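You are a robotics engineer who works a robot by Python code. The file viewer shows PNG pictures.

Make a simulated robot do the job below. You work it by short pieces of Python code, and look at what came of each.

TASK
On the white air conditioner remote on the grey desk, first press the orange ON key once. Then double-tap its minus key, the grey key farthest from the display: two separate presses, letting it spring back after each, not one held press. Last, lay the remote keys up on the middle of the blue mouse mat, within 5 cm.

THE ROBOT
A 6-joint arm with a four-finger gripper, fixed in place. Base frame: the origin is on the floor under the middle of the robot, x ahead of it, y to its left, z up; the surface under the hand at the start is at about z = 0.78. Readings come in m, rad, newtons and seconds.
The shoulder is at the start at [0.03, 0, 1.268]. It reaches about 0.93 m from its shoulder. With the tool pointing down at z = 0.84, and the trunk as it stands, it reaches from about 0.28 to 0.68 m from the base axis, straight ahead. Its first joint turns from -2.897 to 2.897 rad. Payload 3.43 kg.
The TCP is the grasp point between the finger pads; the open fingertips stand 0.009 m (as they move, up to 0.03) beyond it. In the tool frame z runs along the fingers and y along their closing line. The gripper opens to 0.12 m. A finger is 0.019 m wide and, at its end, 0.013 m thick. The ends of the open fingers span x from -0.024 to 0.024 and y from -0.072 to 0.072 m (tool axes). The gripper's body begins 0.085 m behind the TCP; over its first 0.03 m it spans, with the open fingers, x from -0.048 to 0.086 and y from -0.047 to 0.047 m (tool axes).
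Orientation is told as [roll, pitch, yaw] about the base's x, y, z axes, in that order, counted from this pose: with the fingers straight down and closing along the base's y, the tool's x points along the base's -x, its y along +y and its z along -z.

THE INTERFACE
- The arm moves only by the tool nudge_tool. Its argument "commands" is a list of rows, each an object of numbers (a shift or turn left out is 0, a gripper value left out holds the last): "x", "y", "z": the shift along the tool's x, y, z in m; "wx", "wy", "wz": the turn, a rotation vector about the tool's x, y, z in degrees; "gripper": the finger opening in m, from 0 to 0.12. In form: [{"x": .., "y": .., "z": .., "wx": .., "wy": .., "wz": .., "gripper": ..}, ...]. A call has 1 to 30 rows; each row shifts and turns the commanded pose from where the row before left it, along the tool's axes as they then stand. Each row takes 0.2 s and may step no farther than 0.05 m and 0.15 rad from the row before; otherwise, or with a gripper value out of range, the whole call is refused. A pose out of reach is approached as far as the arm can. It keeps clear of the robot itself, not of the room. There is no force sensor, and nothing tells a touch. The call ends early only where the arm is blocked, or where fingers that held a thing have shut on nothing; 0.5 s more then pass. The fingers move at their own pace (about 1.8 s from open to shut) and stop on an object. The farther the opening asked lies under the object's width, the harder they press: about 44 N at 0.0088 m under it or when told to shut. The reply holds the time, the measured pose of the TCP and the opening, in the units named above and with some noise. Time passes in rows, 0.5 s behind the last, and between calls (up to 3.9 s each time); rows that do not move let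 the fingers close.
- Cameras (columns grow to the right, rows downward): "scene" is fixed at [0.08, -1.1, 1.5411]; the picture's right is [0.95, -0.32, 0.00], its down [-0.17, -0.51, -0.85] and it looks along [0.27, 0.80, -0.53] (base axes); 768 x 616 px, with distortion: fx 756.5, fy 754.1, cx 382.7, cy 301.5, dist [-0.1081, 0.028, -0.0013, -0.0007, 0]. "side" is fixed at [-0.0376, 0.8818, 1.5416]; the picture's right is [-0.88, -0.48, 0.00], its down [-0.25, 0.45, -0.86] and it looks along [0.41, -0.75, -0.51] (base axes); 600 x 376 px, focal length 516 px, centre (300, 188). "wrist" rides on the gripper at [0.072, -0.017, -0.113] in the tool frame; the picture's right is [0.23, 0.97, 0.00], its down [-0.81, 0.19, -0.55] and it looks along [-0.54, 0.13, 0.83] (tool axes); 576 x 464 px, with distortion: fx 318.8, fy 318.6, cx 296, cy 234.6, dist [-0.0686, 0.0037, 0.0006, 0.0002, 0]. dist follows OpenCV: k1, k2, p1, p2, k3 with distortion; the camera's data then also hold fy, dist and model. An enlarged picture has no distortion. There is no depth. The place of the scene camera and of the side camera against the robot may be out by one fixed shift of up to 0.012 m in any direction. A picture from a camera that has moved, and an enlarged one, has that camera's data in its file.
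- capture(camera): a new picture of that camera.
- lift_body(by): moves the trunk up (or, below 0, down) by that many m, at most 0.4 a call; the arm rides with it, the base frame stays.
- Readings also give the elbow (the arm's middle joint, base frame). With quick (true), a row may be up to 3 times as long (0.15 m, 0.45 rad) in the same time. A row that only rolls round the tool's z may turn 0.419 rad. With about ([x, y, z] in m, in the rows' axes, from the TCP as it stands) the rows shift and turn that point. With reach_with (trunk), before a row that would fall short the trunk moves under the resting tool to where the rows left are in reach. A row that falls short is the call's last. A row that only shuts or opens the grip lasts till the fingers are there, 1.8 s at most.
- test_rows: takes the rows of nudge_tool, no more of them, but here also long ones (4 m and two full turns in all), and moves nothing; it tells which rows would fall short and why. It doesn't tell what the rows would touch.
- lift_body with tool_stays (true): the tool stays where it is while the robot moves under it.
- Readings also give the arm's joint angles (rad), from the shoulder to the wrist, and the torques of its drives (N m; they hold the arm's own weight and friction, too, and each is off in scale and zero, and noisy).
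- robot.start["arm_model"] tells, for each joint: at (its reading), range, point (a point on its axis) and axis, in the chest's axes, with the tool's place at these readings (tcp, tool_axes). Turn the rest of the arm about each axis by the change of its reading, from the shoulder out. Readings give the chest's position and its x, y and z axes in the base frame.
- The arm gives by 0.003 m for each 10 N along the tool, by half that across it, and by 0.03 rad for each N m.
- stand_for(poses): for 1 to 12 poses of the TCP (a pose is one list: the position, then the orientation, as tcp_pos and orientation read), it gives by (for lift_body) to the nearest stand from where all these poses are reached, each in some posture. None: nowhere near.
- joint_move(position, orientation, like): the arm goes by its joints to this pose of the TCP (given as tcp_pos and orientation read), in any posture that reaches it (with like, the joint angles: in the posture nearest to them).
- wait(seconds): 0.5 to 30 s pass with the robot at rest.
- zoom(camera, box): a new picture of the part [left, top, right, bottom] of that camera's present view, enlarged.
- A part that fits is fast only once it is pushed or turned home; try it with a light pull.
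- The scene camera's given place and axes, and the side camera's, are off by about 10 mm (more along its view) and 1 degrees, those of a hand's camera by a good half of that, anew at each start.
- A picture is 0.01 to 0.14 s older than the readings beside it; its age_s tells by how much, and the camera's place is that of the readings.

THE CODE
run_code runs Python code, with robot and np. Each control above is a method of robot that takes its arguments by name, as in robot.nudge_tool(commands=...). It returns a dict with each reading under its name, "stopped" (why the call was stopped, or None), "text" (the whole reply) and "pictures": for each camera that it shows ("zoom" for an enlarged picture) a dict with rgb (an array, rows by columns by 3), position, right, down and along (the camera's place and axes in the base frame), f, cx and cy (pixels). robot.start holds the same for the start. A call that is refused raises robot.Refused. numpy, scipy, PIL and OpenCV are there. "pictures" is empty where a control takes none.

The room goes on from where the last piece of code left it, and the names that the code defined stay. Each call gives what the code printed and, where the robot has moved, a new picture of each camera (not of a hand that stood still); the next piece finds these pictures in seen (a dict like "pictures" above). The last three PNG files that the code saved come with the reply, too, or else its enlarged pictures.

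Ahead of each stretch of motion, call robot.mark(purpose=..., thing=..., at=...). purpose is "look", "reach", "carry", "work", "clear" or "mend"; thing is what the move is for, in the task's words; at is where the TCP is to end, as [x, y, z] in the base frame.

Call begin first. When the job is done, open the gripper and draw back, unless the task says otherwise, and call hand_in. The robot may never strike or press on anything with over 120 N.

Request:
begin()

```text
The code runs in /workdir/runs/start0.
t: 0.0
tcp_pos: [0.5213, -0.1973, 1.0122]
orientation: [0.002, -0.001, 0.001]
opening: 0.1195
joint angles: [0.38, 0.829, 0.0, 1.59, 0.0, 0.723, -0.38]
joint torques: [-0.59, -24.58, -1.22, -8.64, 0.11, -0.1, -0.04]
elbow: [0.2929, -0.1056, 1.4781]
trunk travel left (down, up): [-0.179, 0.261]
chest position: [0.0001, 0.0006, 1.2679]
chest axes: [[1.0, 0.0, 0.0], [0.0, 1.0, 0.0], [0.0, 0.0, 1.0]]
at 0 s; pictures: scene, wrist, side
```

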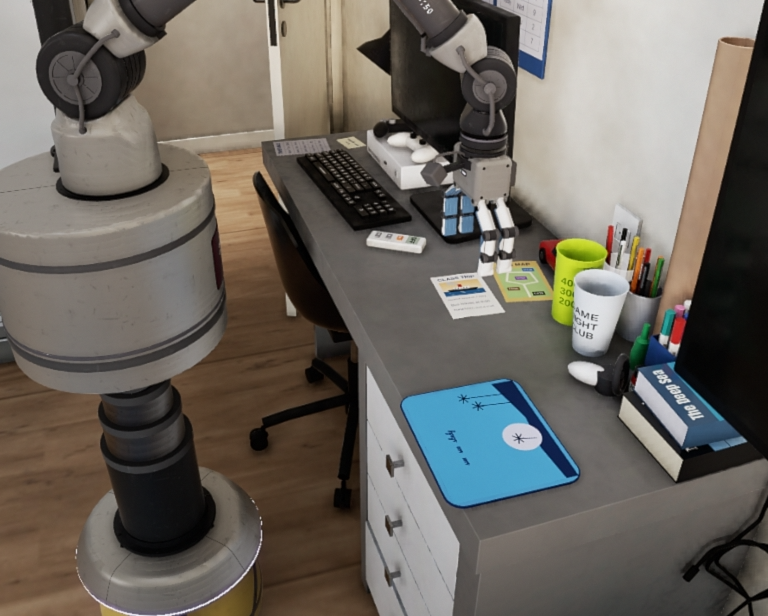

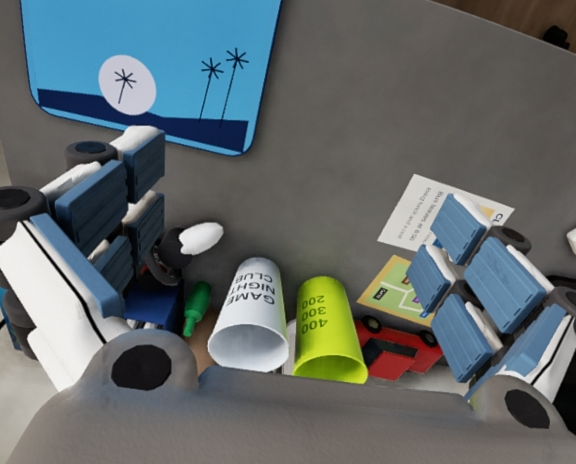

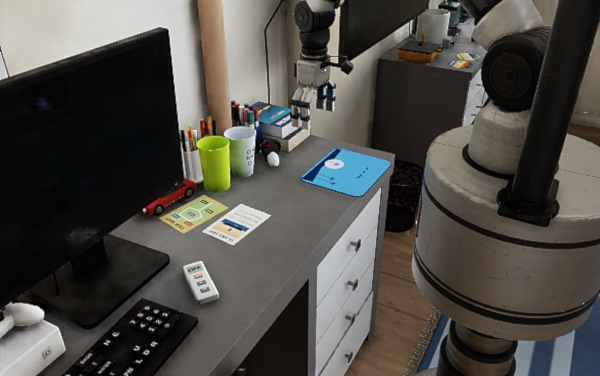

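```python
from PIL import Image
print(robot.start.keys())
print(robot.start['arm_model'])
for k,v in robot.start['pictures'].items():
    print(k,{a:b for a,b in v.items() if a!='rgb'})
z1=robot.zoom(camera='scene',box=[346,202,446,282])
z2=robot.zoom(camera='side',box=[155,252,251,312])
z3=robot.zoom(camera='scene',box=[400,140,560,290])
for z in (z1,z2,z3):
    print(z['text']); print({a:b for a,b in z['pictures']['zoom'].items() if a!='rgb'}, z['pictures']['zoom']['rgb'].shape)
```

```text
dict_keys(['stopped', 'text', 't', 'tcp_pos', 'orientation', 'opening', 'joint angles', 'joint torques', 'elbow', 'trunk travel left (down, up)', 'chest position', 'chest axes', 'pictures', 'arm_model'])
{'at': [0.38101, 0.82886, 0.0, 1.58999, 0.0, 0.72274, -0.38101], 'range': [[-2.86234, 2.86234], [-1.46608, 2.05949], [0.0, 0.0], [0.03491, 2.56563], [-2.86234, 2.86234], [-2.00713, 2.00713], [-3.00197, 3.00197]], 'point': [[0.03, 0.0, -0.1637], [0.03, 0.0, 0.0], [0.1026, -0.0291, 0.0717], [0.2952, -0.1062, 0.2117], [0.3851, -0.1423, 0.1578], [0.5214, -0.1969, -0.0087], [0.5214, -0.1969, -0.0787]], 'axis': [[0.0, 0.0, -1.0], [0.3719, 0.9283, 0.0], [0.0, 0.0, 0.0], [0.3719, 0.9283, 0.0], [0.614, -0.246, -0.75], [0.3719, 0.9283, 0.0], [0.0, 0.0, -1.0]], 'slides': [False, False, False, False, False, False, False], 'tcp': [0.5214, -0.1969, -0.2567], 'tool_axes': [[-1.0, 0.0, 0.0], [0.0, 1.0, 0.0], [0.0, 0.0, -1.0]]}
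scene {'position': array([ 0.08  , -1.1   ,  1.5411]), 'right': array([ 0.9484, -0.3171,  0.    ]), 'down': array([-0.1693, -0.5062, -0.8456]), 'along': array([ 0.2682,  0.802 , -0.5338]), 'f': 756.5, 'cx': 382.7, 'cy': 301.5, 'fy': 754.1, 'dist': array([-0.1081,  0.028 , -0.0013, -0.0007,  0.    ]), 'model': 'radial', 'age_s': 0.044}
wrist {'position': array([ 0.4489, -0.214 ,  1.1238]), 'right': array([-0.2297,  0.9732,  0.0013]), 'down': array([0.8109, 0.1907, 0.5532]), 'along': array([ 0.5382,  0.1281, -0.8331]), 'f': 318.8, 'cx': 296.0, 'cy': 234.6, 'fy': 318.6, 'dist': array([-0.0686,  0.0037,  0.0006,  0.0002,  0.    ]), 'model': 'radial', 'age_s': 0.043}
side {'position': array([-0.0376,  0.8818,  1.5416]), 'right': array([-0.8773, -0.48  ,  0.    ]), 'down': array([-0.2467,  0.4509, -0.8578]), 'along': array([ 0.4117, -0.7525, -0.514 ]), 'f': 516.5, 'cx': 300.0, 'cy': 188.0, 'age_s': 0.046}
7.63 times; it has an f, cx and cy of its own
{'position': array([ 0.08  , -1.1   ,  1.5411]), 'right': array([ 0.9484, -0.3171,  0.    ]), 'down': array([-0.1693, -0.5062, -0.8456]), 'along': array([ 0.2682,  0.802 , -0.5338]), 'f': 5772.7, 'cx': 282.3, 'cy': 763.3, 'age_s': 0.044} (614, 768, 3)
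6.25 times; it has an f, cx and cy of its own
{'position': array([-0.0376,  0.8818,  1.5416]), 'right': array([-0.8773, -0.48  ,  0.    ]), 'down': array([-0.2467,  0.4509, -0.8578]), 'along': array([ 0.4117, -0.7525, -0.514 ]), 'f': 3228.3, 'cx': 906.2, 'cy': -399.5, 'age_s': 0.046} (376, 600, 3)
4.04 times; it has an f, cx and cy of its own
{'position': array([ 0.08  , -1.1   ,  1.5411]), 'right': array([ 0.9484, -0.3171,  0.    ]), 'down': array([-0.1693, -0.5062, -0.8456]), 'along': array([ 0.2682,  0.802 , -0.5338]), 'f': 3056.0, 'cx': -13.1, 'cy': 660.9, 'age_s': 0.044} (614, 768, 3)
at 0 s; pictures: 002_zoom.png, 003_zoom.png, 004_zoom.png
```

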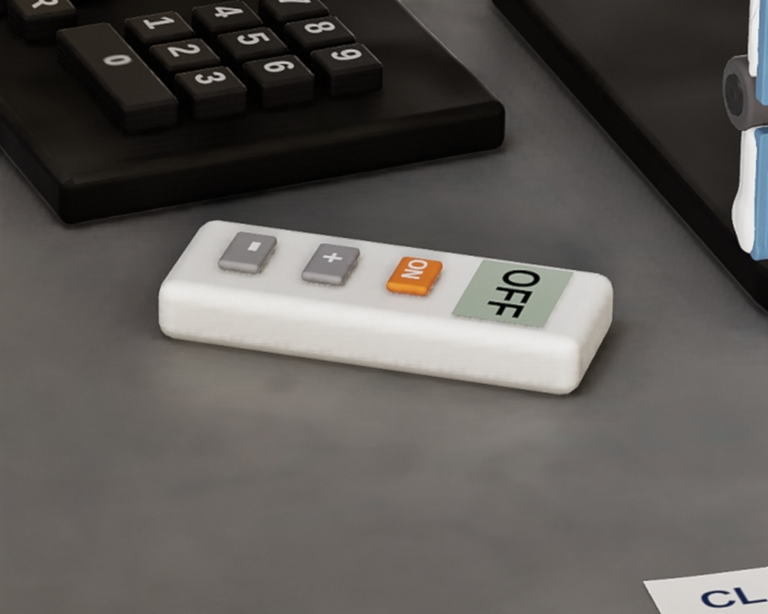

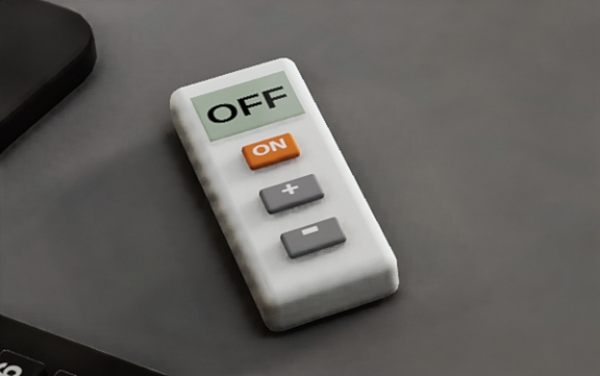

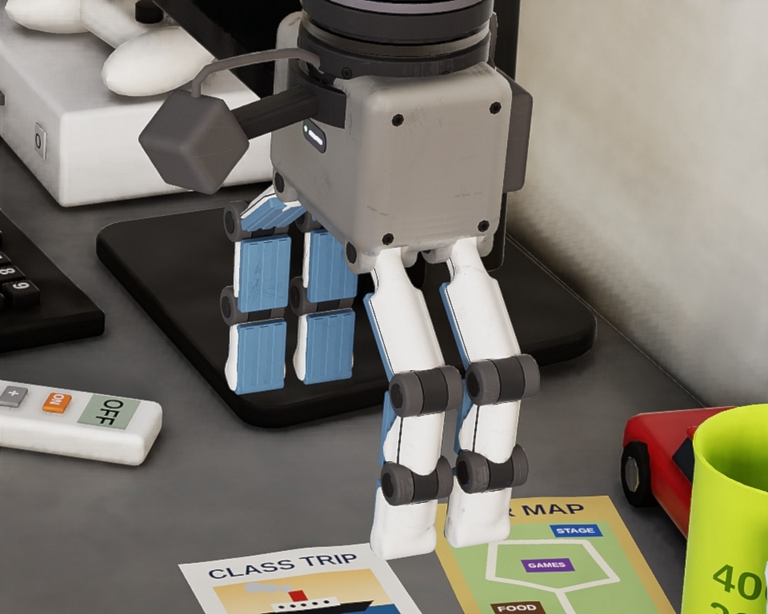

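```python
import cv2
from scipy.spatial.transform import Rotation as Rot
np.set_printoptions(precision=4,suppress=True)
def ray(c,uv):
    u,v=uv
    if 'dist' in c and c['dist'] is not None:
        K=np.array([[c['f'],0,c['cx']],[0,c.get('fy',c['f']),c['cy']],[0,0,1]])
        x,y=cv2.undistortPoints(np.array([[[u,v]]],float),K,np.array(c['dist'],float))[0,0]
    else:
        x=(u-c['cx'])/c['f']; y=(v-c['cy'])/c.get('fy',c['f'])
    d=x*np.array(c['right'])+y*np.array(c['down'])+np.array(c['along'])
    return np.array(c['position']),d/np.linalg.norm(d)
def onz(c,uv,z):
    o,d=ray(c,uv); return o+d*(z-o[2])/d[2]
def tri(*obs):
    A=np.zeros((3,3));b=np.zeros(3);rs=[]
    for c,uv in obs:
        o,d=ray(c,uv);M=np.eye(3)-np.outer(d,d);A+=M;b+=M@o;rs.append((o,M))
    p=np.linalg.solve(A,b)
    return p,[round(float(np.linalg.norm(M@(p-o))),4) for o,M in rs]
def proj(c,p):
    q=np.array(p)-c['position'];x=q@c['right']/(q@c['along']);y=q@c['down']/(q@c['along'])
    if 'dist' in c:
        k1,k2,p1,p2,k3=c['dist'];r=x*x+y*y;s=1+k1*r+k2*r*r
        x,y=x*s+2*p1*x*y+p2*(r+2*x*x),y*s+p1*(r+2*y*y)+2*p2*x*y
    return np.array([c['f']*x+c['cx'],c.get('fy',c['f'])*y+c['cy']])
Z1=z1['pictures']['zoom'];Z2=z2['pictures']['zoom'];Z3=z3['pictures']['zoom']
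P0=robot.start['pictures']
for n,a,b in [('on',(415,271),(270,147)),('plus',(332,260),(291,190)),('minus',(248,248),(313,234)),
   ('d1',(485,259),(191,98)),('d2',(574,270),(284,71)),('d1b',(574,270),(191,98)),('d2b',(543,328),(284,71)),('d3',(452,317),(305,111)),('d4',(485,259),(211,141))]:
    print(n,*tri((Z1,a),(Z2,b)))
for uv in [(398,398),(514,376),(584,480),(452,511)]:
    print(onz(P0['scene'],uv,0.783))
for uv in [(300,180),(334,147),(392,162),(360,198)]:
    print(onz(P0['side'],uv,0.783))
z4=robot.zoom(camera='side',box=[250,45,390,133])
z5=robot.zoom(camera='side',box=[285,135,405,210])
z6=robot.zoom(camera='scene',box=[385,355,595,525])
```

```text
on [0.5658 0.2342 0.8068] [0.0013, 0.0013]
plus [0.5462 0.248  0.8065] [0.0011, 0.0011]
minus [0.5262 0.2619 0.8065] [0.001, 0.001]
d1 [0.5923 0.2349 0.8117] [0.0088, 0.0088]
d2 [0.593  0.2002 0.8128] [0.007, 0.007]
d1b [0.6089 0.2246 0.8046] [0.0011, 0.0011]
d2b [0.5894 0.1966 0.804 ] [0.0014, 0.0014]
d3 [0.5686 0.2109 0.8041] [0.0018, 0.0018]
d4 [0.5881 0.2392 0.8043] [0.0011, 0.0011]
[ 0.3936 -0.2376  0.783 ]
[ 0.5915 -0.2454  0.783 ]
[ 0.5775 -0.4884  0.783 ]
[ 0.3832 -0.4802  0.783 ]
[ 0.5919 -0.2688  0.783 ]
[ 0.5979 -0.513   0.783 ]
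[ 0.394 -0.505  0.783]
[ 0.3985 -0.2613  0.783 ]
at 0 s; pictures: 005_zoom.png, 006_zoom.png, 007_zoom.png
```

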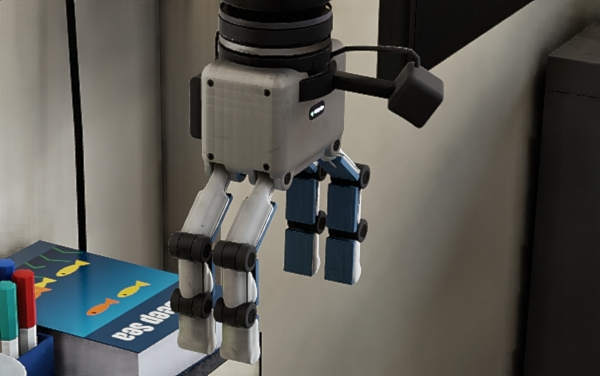

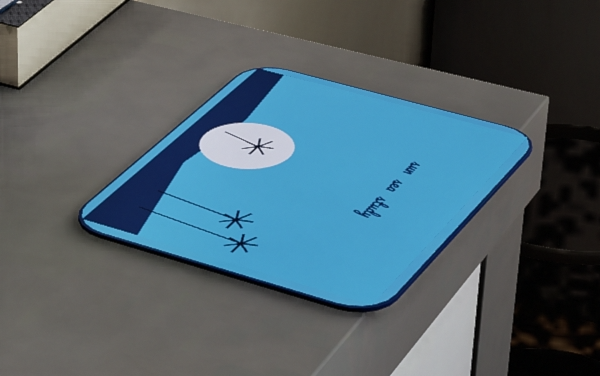

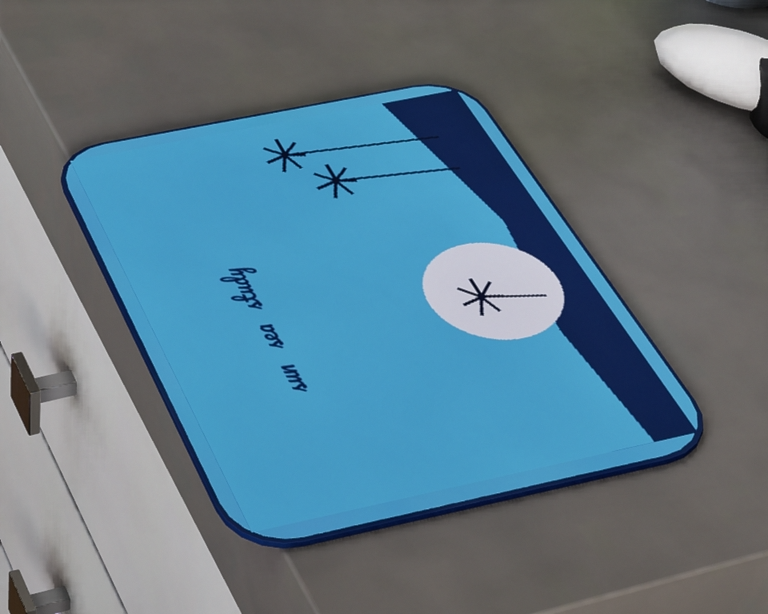

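```python
Z4=z4['pictures']['zoom'];Z5=z5['pictures']['zoom'];Z6=z6['pictures']['zoom']
def zm(cam,box):
    return robot.zoom(camera=cam,box=box)['pictures']['zoom']
W0a=zm('wrist',[90,25,270,170]);W0b=zm('wrist',[345,165,535,318]);S0b=zm('scene',[420,230,560,342])
for z in (W0a,W0b): print({a:b for a,b in z.items() if a!='rgb'})
```

```text
{'position': array([ 0.4489, -0.214 ,  1.1238]), 'right': array([-0.2297,  0.9732,  0.0013]), 'down': array([0.8109, 0.1907, 0.5532]), 'along': array([ 0.5382,  0.1281, -0.8331]), 'f': 920.8, 'cx': 643.7, 'cy': 648.0, 'age_s': 0.043}
{'position': array([ 0.4489, -0.214 ,  1.1238]), 'right': array([-0.2297,  0.9732,  0.0013]), 'down': array([0.8109, 0.1907, 0.5532]), 'along': array([ 0.5382,  0.1281, -0.8331]), 'f': 913.0, 'cx': -140.7, 'cy': 209.9, 'age_s': 0.043}
at 0 s; pictures: 008_zoom.png, 009_zoom.png, 010_zoom.png
```

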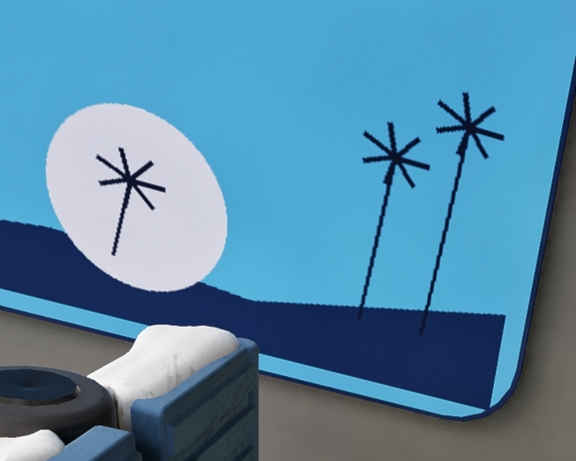

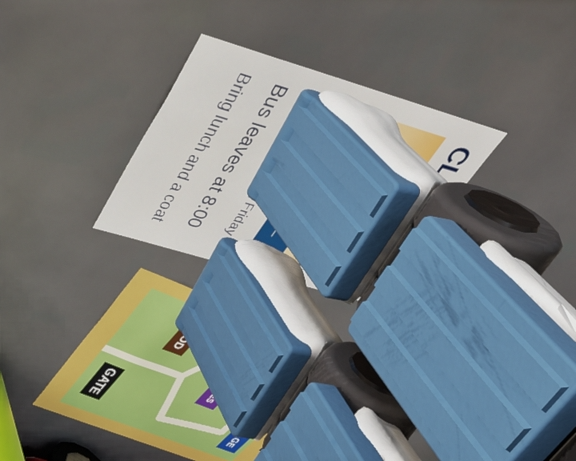

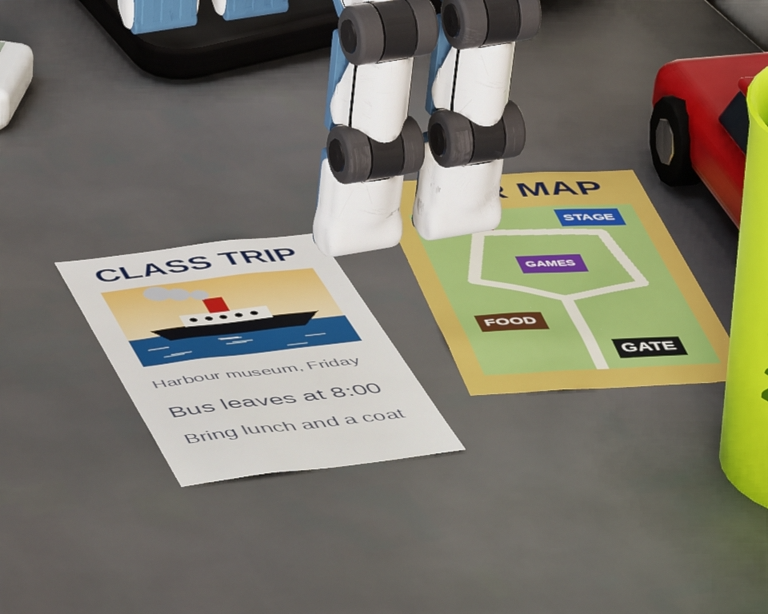

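```python
D0b=zm('side',[150,180,278,260]);S0c=zm('scene',[425,195,535,283]);D0c=zm('side',[275,85,355,135])
```

```text
at 0 s; pictures: 011_zoom.png, 012_zoom.png, 013_zoom.png
```

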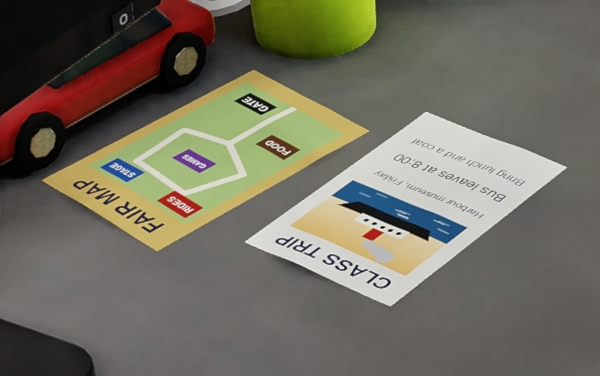

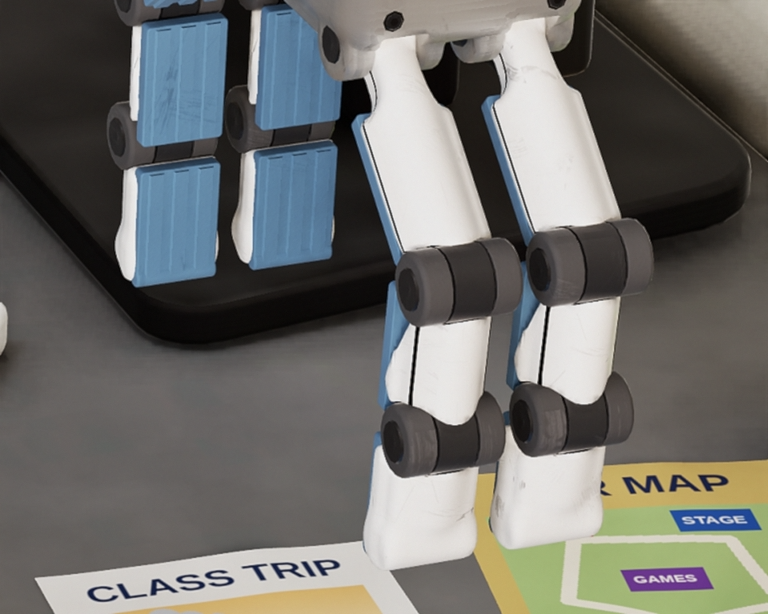

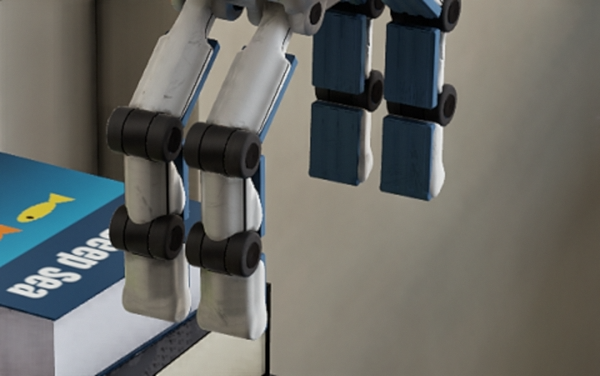

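```python
from scipy.optimize import least_squares
R0=np.diag([-1.,1,-1])
def toolR(o): return Rot.from_euler('xyz',o).as_matrix()@R0
pose0=(np.array([0.5214,-0.1969,1.0117]),toolR([0,0,0]))
pose0r=(np.array(robot.start['tcp_pos']),toolR(robot.start['orientation']))
# nominal wrist camera in the tool frame
wc=P0['wrist'];WR=pose0r[1].T@np.c_[wc['right'],wc['down'],wc['along']];Wp=pose0r[1].T@(wc['position']-pose0r[0]);print(Wp,WR)
U,_,Vt=np.linalg.svd(WR);WR=U@Vt
def camR(c):
    U,_,Vt=np.linalg.svd(np.c_[c['right'],c['down'],c['along']]);return U@Vt
NOM={'scene':(P0['scene']['position'],camR(P0['scene'])),'side':(P0['side']['position'],camR(P0['side']))}
poses={0:pose0}
OBS=[] # cam name, picture, pose id, point name, uv
def add(cam,pic,pid,d):
    for k,uv in d.items(): OBS.append((cam,pic,pid,k,np.array(uv,float)))
add('scene',Z1,0,dict(on=(415,271),plus=(332,260),minus=(248,248),dA=(574,270),dB=(543,328),dC=(452,317),dD=(485,259)))
add('side',Z2,0,dict(on=(270,147),plus=(291,190),minus=(313,234),dA=(191,98),dB=(284,71),dC=(305,111),dD=(211,141)))
add('scene',Z6,0,dict(p1=(285,155),p2=(335,181),p3=(481,296),m1=(383,103)))
add('side',Z5,0,dict(p1=(241,243),p2=(236,219),p3=(258,147),m1=(137,235)))
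add('wrist',W0a,0,dict(p1=(470,127),p2=(395,157),p3=(130,180),m1=(505,315)))
add('scene',S0b,0,dict(f1=(55,262),f2=(182,486),f3=(465,450),g1=(471,395),gate=(650,347),g3=(633,170)))
add('side',D0b,0,dict(f1=(390,306),f2=(567,168),f3=(425,112),g1=(369,130),gate=(256,104),g2=(253,70),g3=(42,181)))
add('wrist',W0b,0,dict(f1=(507,132),f2=(202,34),f3=(93,227),g1=(141,268),gate=(102,381),g2=(33,404)))
add('scene',S0c,0,dict(Ta=(133,287),Tb=(215,277),Tc=(251,269),Td=(332,260)))
add('wrist',W0b,0,dict(Ta=(304,88),Tb=(246,193),Tc=(222,237),Td=(175,323)))
add('side',D0c,0,dict(Th=(309,176),Tg=(357,185),Tf=(380,191),Te=(430,201)))
add('wrist',W0a,0,dict(Te=(258,342)))
PRI={}
for n,x in zip('abcd',(.024,.005,-.005,-.024)): PRI['T'+n]=(np.array([x,.06,.009]),np.ones(3)*.0008)
for n,x in zip('efgh',(.024,.005,-.005,-.024)): PRI['T'+n]=(np.array([x,-.06,.009]),np.ones(3)*.0008)
def mkcam(cam,pic,pose,e):
    if cam=='wrist':
        R=pose[1]@WR@Rot.from_rotvec(e[3:]).as_matrix();p=pose[0]+pose[1]@(Wp+e[:3])
    else:
        R=NOM[cam][1]@Rot.from_rotvec(e[3:]).as_matrix();p=NOM[cam][0]+e[:3]
    c={k:pic[k] for k in ('f','fy','cx','cy','dist') if k in pic};c.update(position=p,right=R[:,0],down=R[:,1],along=R[:,2]);return c
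CI={'scene':0,'side':1,'wrist':2}
LEVEL=[['p1','p2','p3','m1'],['on','plus','minus'],['dA','dB','dC','dD']]
def BA(verbose=True):
    global E,PT,PE
    names=sorted({o[3] for o in OBS});pids=sorted(poses)
    x0=[np.zeros(18+6*len(pids))]
    for n in names:
        if n in PRI: x0.append(PRI[n][0])
        else: x0.append(tri(*[(mkcam(o[0],o[1],poses[o[2]],np.zeros(6)),o[4]) for o in OBS if o[3]==n])[0])
    x0=np.concatenate(x0);k0=18+6*len(pids)
    def un(x):
        pe=x[18:k0].reshape(-1,6)
        ps={p:(poses[p][0]+pe[i,:3],Rot.from_rotvec(pe[i,3:]).as_matrix()@poses[p][1]) for i,p in enumerate(pids)}
        return x[:18].reshape(3,6),pe,ps,dict(zip(names,x[k0:].reshape(-1,3)))
    def res(x,show=False):
        e,pe,ps,pt=un(x);r=[];cc={}
        for cam,pic,pid,n,uv in OBS:
            if id(pic) not in cc: cc[id(pic)]=mkcam(cam,pic,ps[pid],e[CI[cam]])
            p=pt[n]
            if n[0]=='T': p=ps[pid][0]+ps[pid][1]@p
            d=proj(cc[id(pic)],p)-uv
            if show and np.linalg.norm(d)>3: print('  res',cam,pid,n,d)
            r.append(d/1.5)
        r+=[e[0,:3]/.012,e[1,:3]/.012,e[2,:3]/.005,e[0,3:]/.015,e[1,3:]/.015,e[2,3:]/.009,(pe[:,:3]/.0005).ravel(),(pe[:,3:]/.002).ravel()]
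        for n in names:
            if n in PRI: r.append((pt[n]-PRI[n][0])/PRI[n][1])
        for L in LEVEL:
            z=np.array([pt[n][2] for n in L]);r.append((z-z.mean())/.0002)
        return np.concatenate(r)
    s=least_squares(res,x0,x_scale=.01,loss='soft_l1',f_scale=2)
    E,_,PE,PT=un(s.x);sd=np.sqrt(np.diag(np.linalg.inv(s.jac.T@s.jac)))
    if verbose:
        res(s.x,True);print('cost',s.cost);print(E)
        for i,n in enumerate(names): print(n,PT[n],sd[k0+3*i:k0+3*i+3])
BA()
def C(cam,pic,pose=None): return mkcam(cam,pic,pose,E[CI[cam]])
print('monitor',tri((C('scene',P0['scene']),(519,15)),(C('side',P0['side']),(167,28))))
```

```text
[ 0.0723 -0.0164 -0.1117] [[ 0.2287 -0.8116 -0.5375]
 [ 0.9734  0.191   0.1259]
 [ 0.0004 -0.552   0.8339]]
cost 8.831050294606158
[[ 0.0025  0.0129 -0.0029 -0.0024 -0.0014 -0.0051]
 [-0.0013  0.0085 -0.0022 -0.0083 -0.0033 -0.002 ]
 [-0.0048 -0.0028 -0.0027 -0.001   0.0036  0.0087]]
Ta [0.0239 0.0599 0.0088] [0.0004 0.0005 0.0006]
Tb [0.0046 0.06   0.0092] [0.0005 0.0005 0.0006]
Tc [-0.0043  0.06    0.0089] [0.0005 0.0005 0.0006]
Td [-0.0239  0.0603  0.0096] [0.0005 0.0005 0.0006]
Te [ 0.0239 -0.0602  0.0089] [0.0005 0.0007 0.0006]
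Tf [ 0.0047 -0.0599  0.009 ] [0.0006 0.0007 0.0006]
Tg [-0.0048 -0.0602  0.0088] [0.0006 0.0007 0.0006]
Th [-0.0238 -0.0601  0.009 ] [0.0006 0.0007 0.0006]
dA [0.6086 0.2408 0.7953] [0.0025 0.003  0.0026]
dB [0.589  0.2127 0.7952] [0.0023 0.0029 0.0025]
dC [0.568  0.2268 0.7952] [0.0023 0.003  0.0025]
dD [0.5876 0.2552 0.7953] [0.0025 0.0031 0.0026]
f1 [0.5774 0.1052 0.7774] [0.002  0.0023 0.0023]
f2 [ 0.5643 -0.0448  0.7774] [0.0016 0.0015 0.0021]
f3 [ 0.6645 -0.0535  0.7772] [0.002  0.0016 0.0022]
g1 [ 0.6819 -0.0225  0.7772] [0.0021 0.0017 0.0023]
g2 [ 0.7806 -0.043   0.7766] [0.0027 0.0019 0.0027]
g3 [0.8119 0.1043 0.7759] [0.0031 0.0026 0.0029]
gate [ 0.7558 -0.0136  0.7772] [0.0025 0.0019 0.0025]
m1 [ 0.5464 -0.2438  0.7815] [0.0015 0.0012 0.0019]
minus [0.5255 0.2776 0.7977] [0.0025 0.0033 0.0026]
on [0.5653 0.2501 0.7977] [0.0024 0.0031 0.0026]
p1 [ 0.4898 -0.2635  0.7815] [0.0014 0.0012 0.0019]
p2 [ 0.5039 -0.2865  0.7815] [0.0014 0.0013 0.0019]
p3 [ 0.5306 -0.3722  0.7815] [0.0016 0.0016 0.0019]
plus [0.5455 0.2637 0.7977] [0.0024 0.0032 0.0026]
monitor (array([0.7126, 0.0898, 1.2738]), [0.0036, 0.0036])
at 0 s; pictures: none, as the robot has not moved
```

```python
cs=C('scene',P0['scene']);cd=C('side',P0['side'])
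mb=tri((cs,(516,187)),(cd,(184,183)));print('monitor bottom near',mb)
print('monitor bottom far',onz(cs,(392,112),mb[0][2]),onz(cd,(0,303),mb[0][2]),onz(cd,(0,79),1.274))
print('stand',[onz(cd,u,0.785) for u in [(170,257),(88,325)]])
print('keyboard',[onz(C('scene',Z1),u,0.777) for u in [(66,223),(504,147)]])
print('remote base',[onz(C('scene',Z1),u,0.778) for u in [(162,337),(574,395)]],[onz(C('side',Z2),u,0.778) for u in [(272,333),(399,290)]])
c6=C('scene',Z6)
def inter(a,b,c,d):
    h=lambda p:np.r_[p,1.];x=np.cross(np.cross(h(a),h(b)),np.cross(h(c),h(d)));return x[:2]/x[2]
ed=[((100,144),(410,87)),((485,108),(695,400)),((670,455),(300,540)),((225,505),(68,195))]
mc=np.array([onz(c6,inter(*ed[i],*ed[(i+1)%4]),0.7815) for i in range(4)]);print(mc,mc.mean(0));MAT=mc.mean(0)
cmd=[np.array([0.5214,-0.1969,1.0115]),toolR([0,0,0])]
def rows_for(way,start=None):
    p,R=start or cmd;rows=[]
    for w in way:
        q,Q=np.array(w[0],float),w[1];d=R.T@(q-p);r=np.degrees(Rot.from_matrix(R.T@Q).as_rotvec())
        row=dict(x=float(d[0]),y=float(d[1]),z=float(d[2]),wx=float(r[0]),wy=float(r[1]),wz=float(r[2]))
        if len(w)>2 and w[2] is not None: row['gripper']=float(w[2])
        rows.append(row);p,R=q,Q
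    return rows,[p,R]
LOG=[]
def go(way):
    global cmd,last
    rows,end=rows_for(way);last=robot.nudge_tool(commands=rows);cmd=end;LOG.append(last)
    print(last['text']);print('cmd',cmd[0],'stopped',last['stopped']);return last
def ease(n):
    t=np.arange(1,n+1)/n;return t*t*(3-2*t)
ax=PT['on']-PT['minus'];ax[2]=0;ax/=np.linalg.norm(ax);yaw=np.arctan2(ax[1],ax[0]);print(ax,np.degrees(yaw))
tg=PT['on']-0.0145*ax;tg[2]=0.895
p0=cmd[0].copy();way=[]
for s in ease(15):
    p=p0+(tg-p0)*s;p[2]=p0[2]+(tg[2]-p0[2])*s**1.6
    way.append((p,toolR([0,0,yaw*s]),0.0))
rows,_=rows_for(way);print(max(np.linalg.norm([r['x'],r['y'],r['z']]) for r in rows))
print(robot.test_rows(commands=rows)['text'])
print(robot.stand_for(poses=[[*tg[:2],0.8,0,0,yaw],[*MAT[:2],0.8,0,0,yaw],[*MAT[:2],0.8,0,0,-1.57]])['text'])
```

```text
monitor bottom near (array([0.729 , 0.1017, 0.9308]), [0.0271, 0.0271])
monitor bottom far [0.6853 0.658  0.9308] [0.7012 0.5781 0.9308] [0.7193 0.4524 1.274 ]
stand [array([0.6728, 0.2197, 0.785 ]), array([0.6726, 0.4586, 0.785 ])]
keyboard [array([0.4928, 0.3467, 0.777 ]), array([0.6301, 0.3542, 0.777 ])]
remote base [array([0.498 , 0.2701, 0.778 ]), array([0.5952, 0.2035, 0.778 ])] [array([0.5228, 0.3058, 0.778 ]), array([0.4983, 0.2692, 0.778 ])]
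[[ 0.5898 -0.2379  0.7815]
 [ 0.5832 -0.4754  0.7815]
 [ 0.3862 -0.469   0.7815]
 [ 0.3901 -0.2303  0.7815]] [ 0.4873 -0.3531  0.7815]
[ 0.8228 -0.5683  0.    ] -34.63335123129731
0.04719160179227328
every row is in reach
by: -0.1
at 0 s; pictures: scene, wrist, side
```

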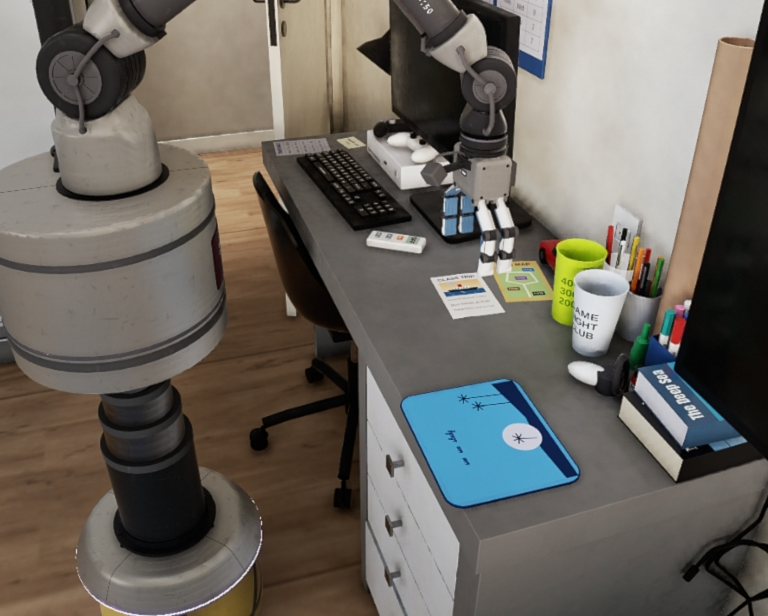

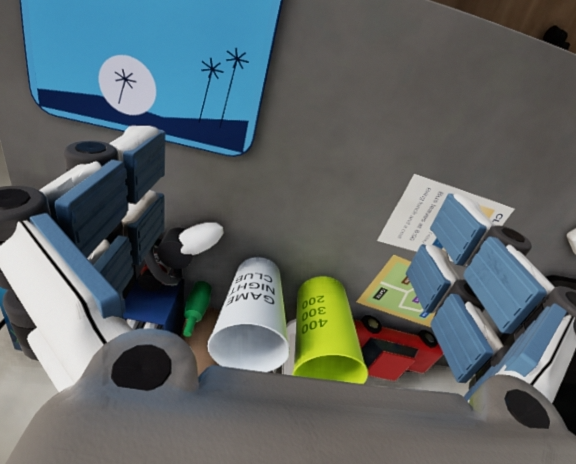

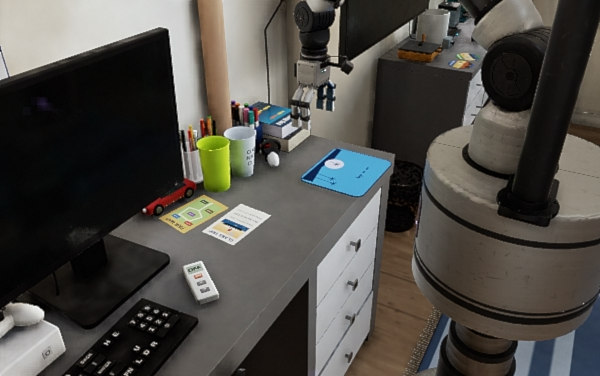

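```python
Ry=toolR([0,0,yaw])
a=PT['on']+0.0145*ax;b=PT['minus']-0.0145*ax;g=PT['on']-0.01*ax
for yw in (yaw,yaw-1.0,-1.571):
    way=[([*a[:2],.89],Ry),([*a[:2],.80],Ry),([*b[:2],.80],Ry),([*g[:2],.79],Ry),([*g[:2],.88],Ry),([*MAT[:2],.88],toolR([0,0,yw])),([*MAT[:2],.79],toolR([0,0,yw]))]
    print(robot.test_rows(commands=rows_for(way)[0])['text'])
for p in [[*a[:2],0.8,0,0,yaw],[*b[:2],0.8,0,0,yaw],[*g[:2],0.79,0,0,yaw],[*MAT[:2],0.8,0,0,yaw],[*MAT[:2],0.8,0,0,-1.57]]:
    print(robot.stand_for(poses=[p])['text'])
```

```text
every row is in reach
every row is in reach
every row is in reach
by: -0.1
by: -0.1
by: -0.1
by: -0.1
by: -0.1
at 0 s; pictures: scene, wrist, side
```

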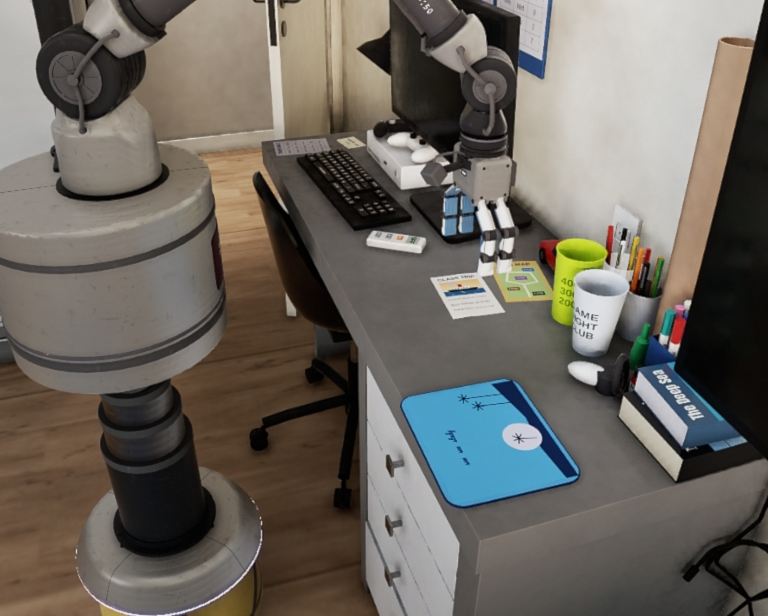

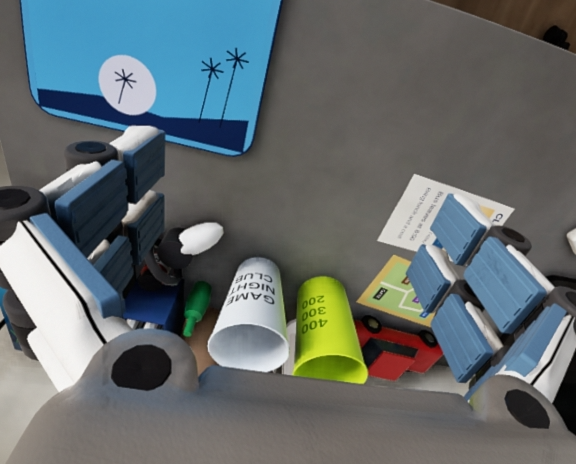

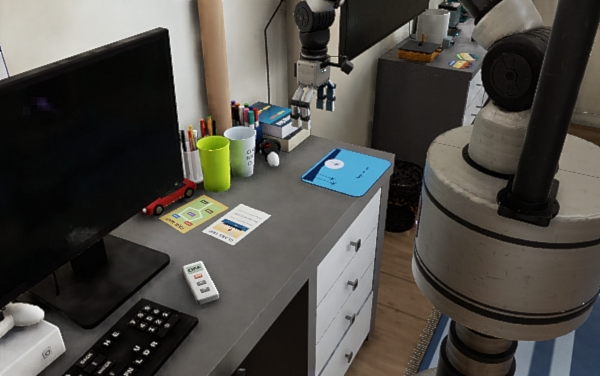

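```python
tg=PT['on']+0.0145*ax;tg[2]=0.88
p0=cmd[0].copy();way=[]
for s in ease(15):
    p=p0+(tg-p0)*s;p[2]=p0[2]+(tg[2]-p0[2])*s**1.6
    way.append((p,toolR([0,0,yaw*s]),0.0))
robot.mark(purpose='reach',thing='orange ON key of the remote',at=[float(tg[0]),float(tg[1]),0.835])
r=go(way)
```

```text
t: 3.5
tcp_pos: [0.5783, 0.2415, 0.8799]
orientation: [-0.002, -0.002, -0.6]
opening: 0.0001
joint angles: [-0.417, 1.264, 0.0, 1.121, -0.002, 0.757, 1.021]
joint torques: [-0.19, -28.31, -1.44, -8.7, 0.13, -0.01, -0.04]
elbow: [0.3464, 0.1419, 1.3404]
joints allow a turn about the tool's z of: [1.92, -4.014]
trunk travel left (down, up): [-0.179, 0.261]
chest position: [0.0001, 0.0007, 1.2679]
chest axes: [[1.0, 0.0, 0.0], [0.0, 1.0, -0.0001], [0.0, 0.0001, 1.0]]
cmd [0.5772 0.2418 0.88  ] stopped None
at 4 s; pictures: scene, wrist, side
```

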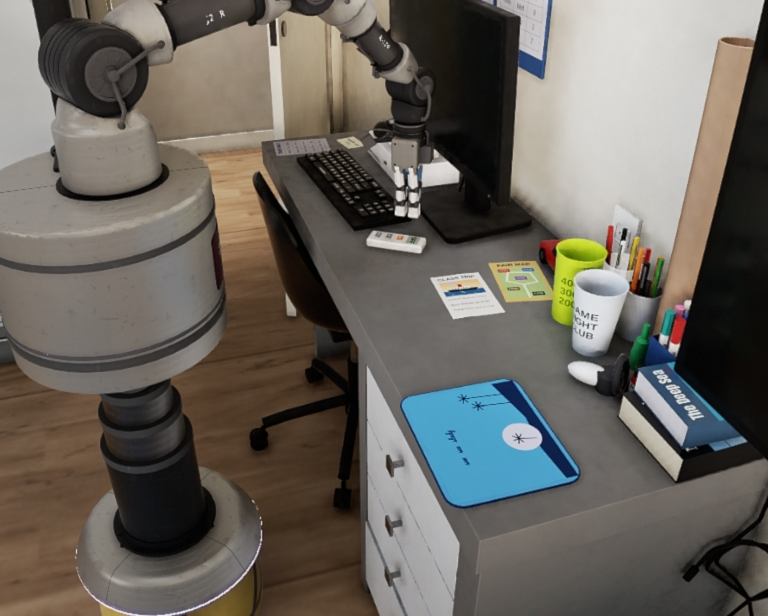

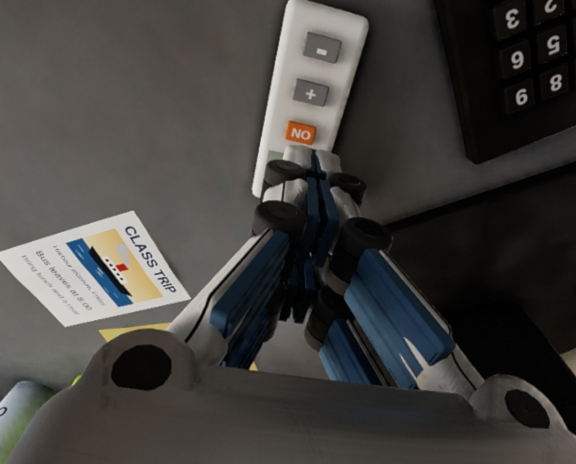

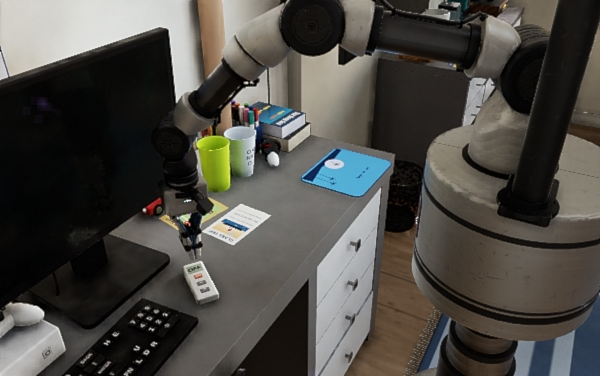

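```python
P1=seen;r1=r
S1=zm('scene',[355,180,455,260]);D1=zm('side',[140,232,255,304]);W1=zm('wrist',[200,0,430,185])
for z in (S1,D1,W1,P1['wrist']): print({a:b for a,b in z.items() if a!='rgb'})
```

```text
{'position': array([ 0.08  , -1.1   ,  1.5411]), 'right': array([ 0.9484, -0.3171,  0.    ]), 'down': array([-0.1693, -0.5062, -0.8456]), 'along': array([ 0.2682,  0.802 , -0.5338]), 'f': 5766.6, 'cx': 213.3, 'cy': 931.7, 'age_s': 0.036}
{'position': array([-0.0376,  0.8818,  1.5416]), 'right': array([-0.8773, -0.48  ,  0.    ]), 'down': array([-0.2467,  0.4509, -0.8578]), 'along': array([ 0.4117, -0.7525, -0.514 ]), 'f': 2694.9, 'cx': 834.8, 'cy': -229.4, 'age_s': 0.037}
{'position': array([0.508 , 0.2698, 0.9917]), 'right': array([ 0.3604,  0.9328, -0.0023]), 'down': array([ 0.777 , -0.2989,  0.5539]), 'along': array([ 0.516 , -0.2014, -0.8326]), 'f': 740.3, 'cx': 240.7, 'cy': 576.3, 'age_s': 0.034}
{'position': array([0.508 , 0.2698, 0.9917]), 'right': array([ 0.3604,  0.9328, -0.0023]), 'down': array([ 0.777 , -0.2989,  0.5539]), 'along': array([ 0.516 , -0.2014, -0.8326]), 'f': 318.8, 'cx': 296.0, 'cy': 234.6, 'fy': 318.6, 'dist': array([-0.0686,  0.0037,  0.0006,  0.0002,  0.    ]), 'model': 'radial', 'age_s': 0.034}
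at 4 s; pictures: 028_zoom.png, 029_zoom.png, 030_zoom.png
```

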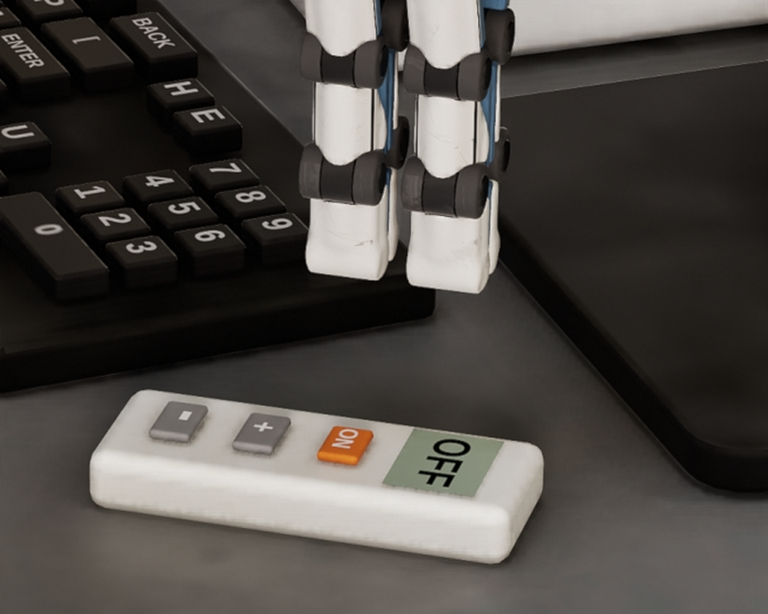

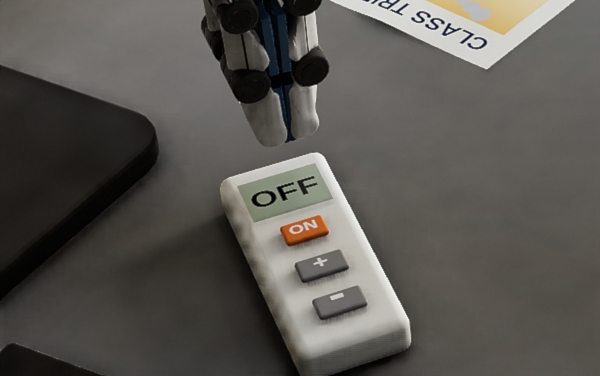

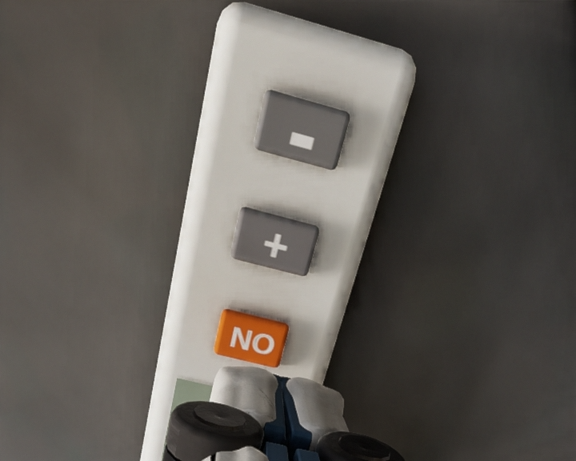

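```python
W1b=zm('wrist',[0,190,210,359]);W1c=zm('wrist',[400,20,576,162]);W1d=zm('wrist',[255,105,365,193])
```

```text
at 4 s; pictures: 031_zoom.png, 032_zoom.png, 033_zoom.png
```

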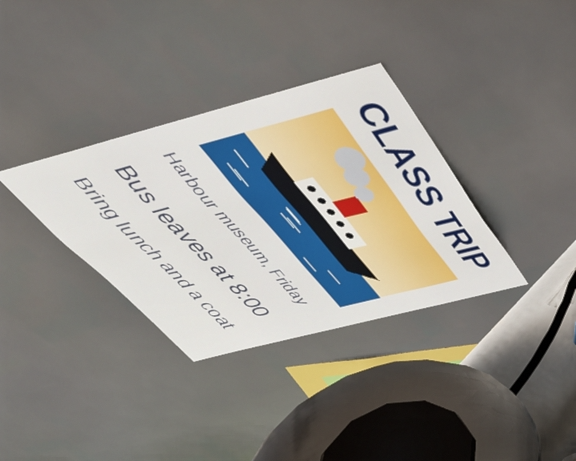

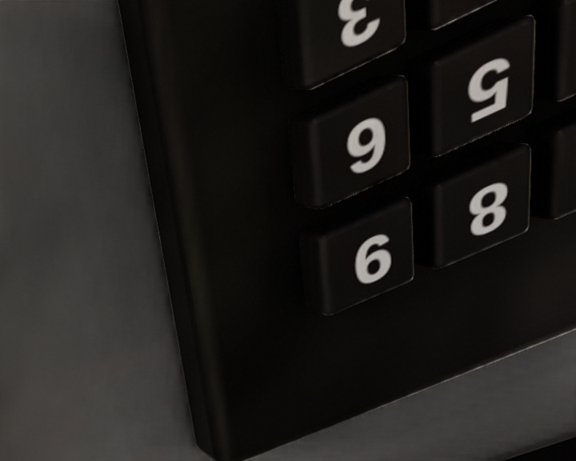

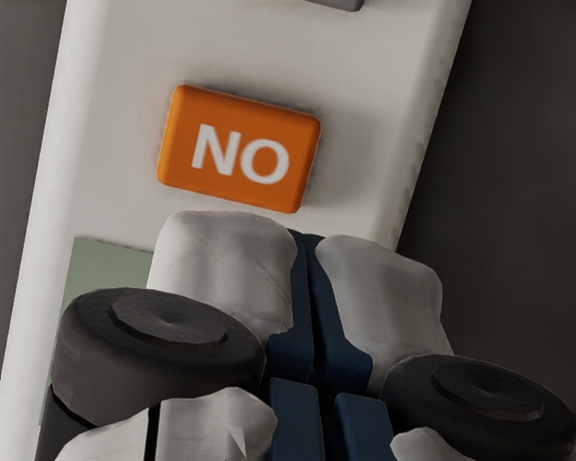

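```python
def cen(pic,uv,rad):
    im=pic['rgb'][:,:,2].astype(float);u,v=map(int,uv);ru,rv=rad
    w=im[v-rv:v+rv+1,u-ru:u+ru+1];yy,xx=np.mgrid[-rv:rv+1,-ru:ru+1];ins=(xx/ru)**2+(yy/rv)**2<=1
    lo,hi=np.percentile(w[ins],[15,98]);m=(w>(lo+hi)/2)&ins
    return (u+xx[m].mean()+.5,v+yy[m].mean()+.5)
OBS[:]=[o for o in OBS if o[3] not in('on','plus','minus')]
LEVEL[1]=['on','plus','msign']
poses[1]=((np.array(r1['tcp_pos'])+cmd[0])/2,toolR([-.001,-.001,-.602]))
for cam,pic,pid,d in [('scene',Z1,0,dict(plus=((332,258),(13,9)),msign=((254,246),(10,8)))),('side',Z2,0,dict(plus=((290,188),(14,7)),msign=((310,231),(12,6)))),('wrist',W1,1,dict(plus=((275,245),(18,18)),msign=((301,141),(20,15))))]:
    dd={k:cen(pic,*v) for k,v in d.items()};print(cam,dd);add(cam,pic,pid,dd)
add('scene',Z1,0,dict(on=(416,269),k6=(280,67),k9=(350,55),k8=(320,26),k5=(254,39)));add('side',Z2,0,dict(on=(269.5,147)));add('wrist',W1,1,dict(on=(252,341),dC=(177,378)))
add('wrist',W1c,1,dict(k6=(366,145),k9=(373,259),k8=(488,208),k5=(489,90)))
add('wrist',W1b,1,dict(f1=(381,63),f3=(194,361),f4=(528,284),g1=(285,367)));add('side',D0b,0,dict(f4=(245,241)))
add('wrist',W1d,1,dict(Tm=(306,233)));add('side',D1,1,dict(Tm=(290,141)))
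PRI['Tm']=(np.array([.024,0,.02]),np.array([.0008,.0005,.02]))
add('scene',S1,1,dict(Tn=(343,276),To=(445,290)))
PRI['Tn']=(np.array([.0145,-.0115,.02]),np.array([.0008,.001,.02]));PRI['To']=(np.array([-.0145,-.0115,.02]),np.array([.0008,.001,.02]))
LEVEL.append(['k5','k6','k8','k9'])
BA();print(PE[1][0])
```

```text
scene {'plus': (np.float64(332.59589041095893), np.float64(257.56849315068496)), 'msign': (np.float64(254.43421052631578), np.float64(246.35526315789474))}
side {'plus': (np.float64(289.91333333333336), np.float64(188.91333333333333)), 'msign': (np.float64(309.9024390243902), np.float64(230.46341463414635))}
wrist {'plus': (np.float64(275.8693693693694), np.float64(245.66666666666666)), 'msign': (np.float64(301.8122807017544), np.float64(140.9280701754386))}
cost 11.93397015596289
[[ 0.0066  0.0175 -0.0061 -0.0021 -0.0031 -0.0038]
 [ 0.004   0.0032 -0.0056 -0.008  -0.0011 -0.0033]
 [-0.005  -0.003  -0.0029  0.0009  0.0049  0.0083]]
Ta [0.024  0.0599 0.0088] [0.0004 0.0005 0.0006]
Tb [0.0047 0.06   0.0092] [0.0004 0.0005 0.0005]
Tc [-0.0041  0.06    0.0089] [0.0005 0.0005 0.0005]
Td [-0.0237  0.0603  0.0096] [0.0005 0.0005 0.0006]
Te [ 0.0239 -0.0603  0.0088] [0.0004 0.0005 0.0006]
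Tf [ 0.0047 -0.0599  0.0089] [0.0006 0.0007 0.0006]
Tg [-0.0047 -0.0602  0.0088] [0.0006 0.0007 0.0006]
Th [-0.0237 -0.0601  0.009 ] [0.0006 0.0007 0.0006]
Tm [0.0235 0.0001 0.0274] [0.0005 0.0004 0.0014]
Tn [ 0.0141 -0.0113  0.0267] [0.0005 0.001  0.0012]
To [-0.0144 -0.0116  0.0268] [0.0005 0.001  0.0012]
dA [0.6072 0.2384 0.7969] [0.0008 0.0008 0.0012]
dB [0.5878 0.2104 0.7968] [0.0008 0.0008 0.0012]
dC [0.5669 0.2248 0.7968] [0.0007 0.0007 0.0012]
dD [0.5863 0.2527 0.7969] [0.0008 0.0008 0.0012]
f1 [0.5761 0.1035 0.7791] [0.0008 0.0008 0.0011]
f2 [ 0.5631 -0.0458  0.7791] [0.001  0.0009 0.0011]
f3 [ 0.6625 -0.0546  0.779 ] [0.0009 0.0009 0.0013]
f4 [0.6759 0.0942 0.7785] [0.0045 0.0048 0.0057]
g1 [ 0.6798 -0.0236  0.7788] [0.0009 0.0009 0.0013]
g2 [ 0.778  -0.0439  0.7781] [0.0014 0.0012 0.0019]
g3 [0.809  0.1025 0.7773] [0.0012 0.0012 0.0019]
gate [ 0.7533 -0.0147  0.7787] [0.0011 0.0011 0.0016]
k5 [0.5658 0.3964 0.8026] [0.0009 0.0017 0.002 ]
k6 [0.567  0.3757 0.8026] [0.0009 0.0015 0.002 ]
k8 [0.587  0.3979 0.8026] [0.001  0.0017 0.002 ]
k9 [0.5888 0.3773 0.8026] [0.001  0.0015 0.002 ]
m1 [ 0.5454 -0.2437  0.7833] [0.0012 0.001  0.0011]
msign [0.5264 0.2744 0.7998] [0.0007 0.0007 0.0012]
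on [0.5643 0.2478 0.7998] [0.0007 0.0007 0.0012]
p1 [ 0.4892 -0.2634  0.7833] [0.0012 0.001  0.0011]
p2 [ 0.5032 -0.2863  0.7833] [0.0013 0.001  0.0011]
p3 [ 0.5297 -0.3715  0.7833] [0.0014 0.0012 0.0011]
plus [0.5449 0.2614 0.7998] [0.0007 0.0007 0.0012]
[0.5778 0.2417 0.8799]
at 4 s; pictures: none, as the robot has not moved
```

```python
ax=PT['on']-PT['msign'];ax[2]=0;ax/=np.linalg.norm(ax);yaw=np.arctan2(ax[1],ax[0]);print(np.degrees(yaw));Ry=toolR([0,0,yaw])
ON=PT['on'].copy();MINUS=2*PT['plus']-PT['on']
a=ON+0.0145*ax
robot.mark(purpose='work',thing='orange ON key of the remote',at=[float(a[0]),float(a[1]),0.8215])
zs=[.868,.850,.836,.828,.8235,.8215,.8215,.832,.843]
r2=go([([a[0],a[1],z],Ry) for z in zs])
S2=zm('scene',[355,190,455,270]);D2=zm('side',[140,232,255,304]);W2=zm('wrist',[200,0,430,185])
```

```text
-35.07667034341752
t: 5.8
tcp_pos: [0.5757, 0.2411, 0.8441]
orientation: [-0.004, 0.0, -0.61]
opening: 0.0001
joint angles: [-0.415, 1.344, 0.0, 1.075, -0.002, 0.724, 1.026]
joint torques: [-0.62, -29.0, -1.86, -8.48, 0.21, 0.0, -0.01]
elbow: [0.3529, 0.1429, 1.3116]
joints allow a turn about the tool's z of: [1.92, -4.014]
trunk travel left (down, up): [-0.179, 0.261]
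chest position: [0.0002, 0.0007, 1.2679]
chest axes: [[1.0, 0.0, -0.0001], [0.0, 1.0, 0.0], [0.0001, 0.0, 1.0]]
cmd [0.5762 0.2395 0.843 ] stopped None
at 6 s; pictures: scene, wrist, side, 035_zoom.png, 036_zoom.png, 037_zoom.png
```

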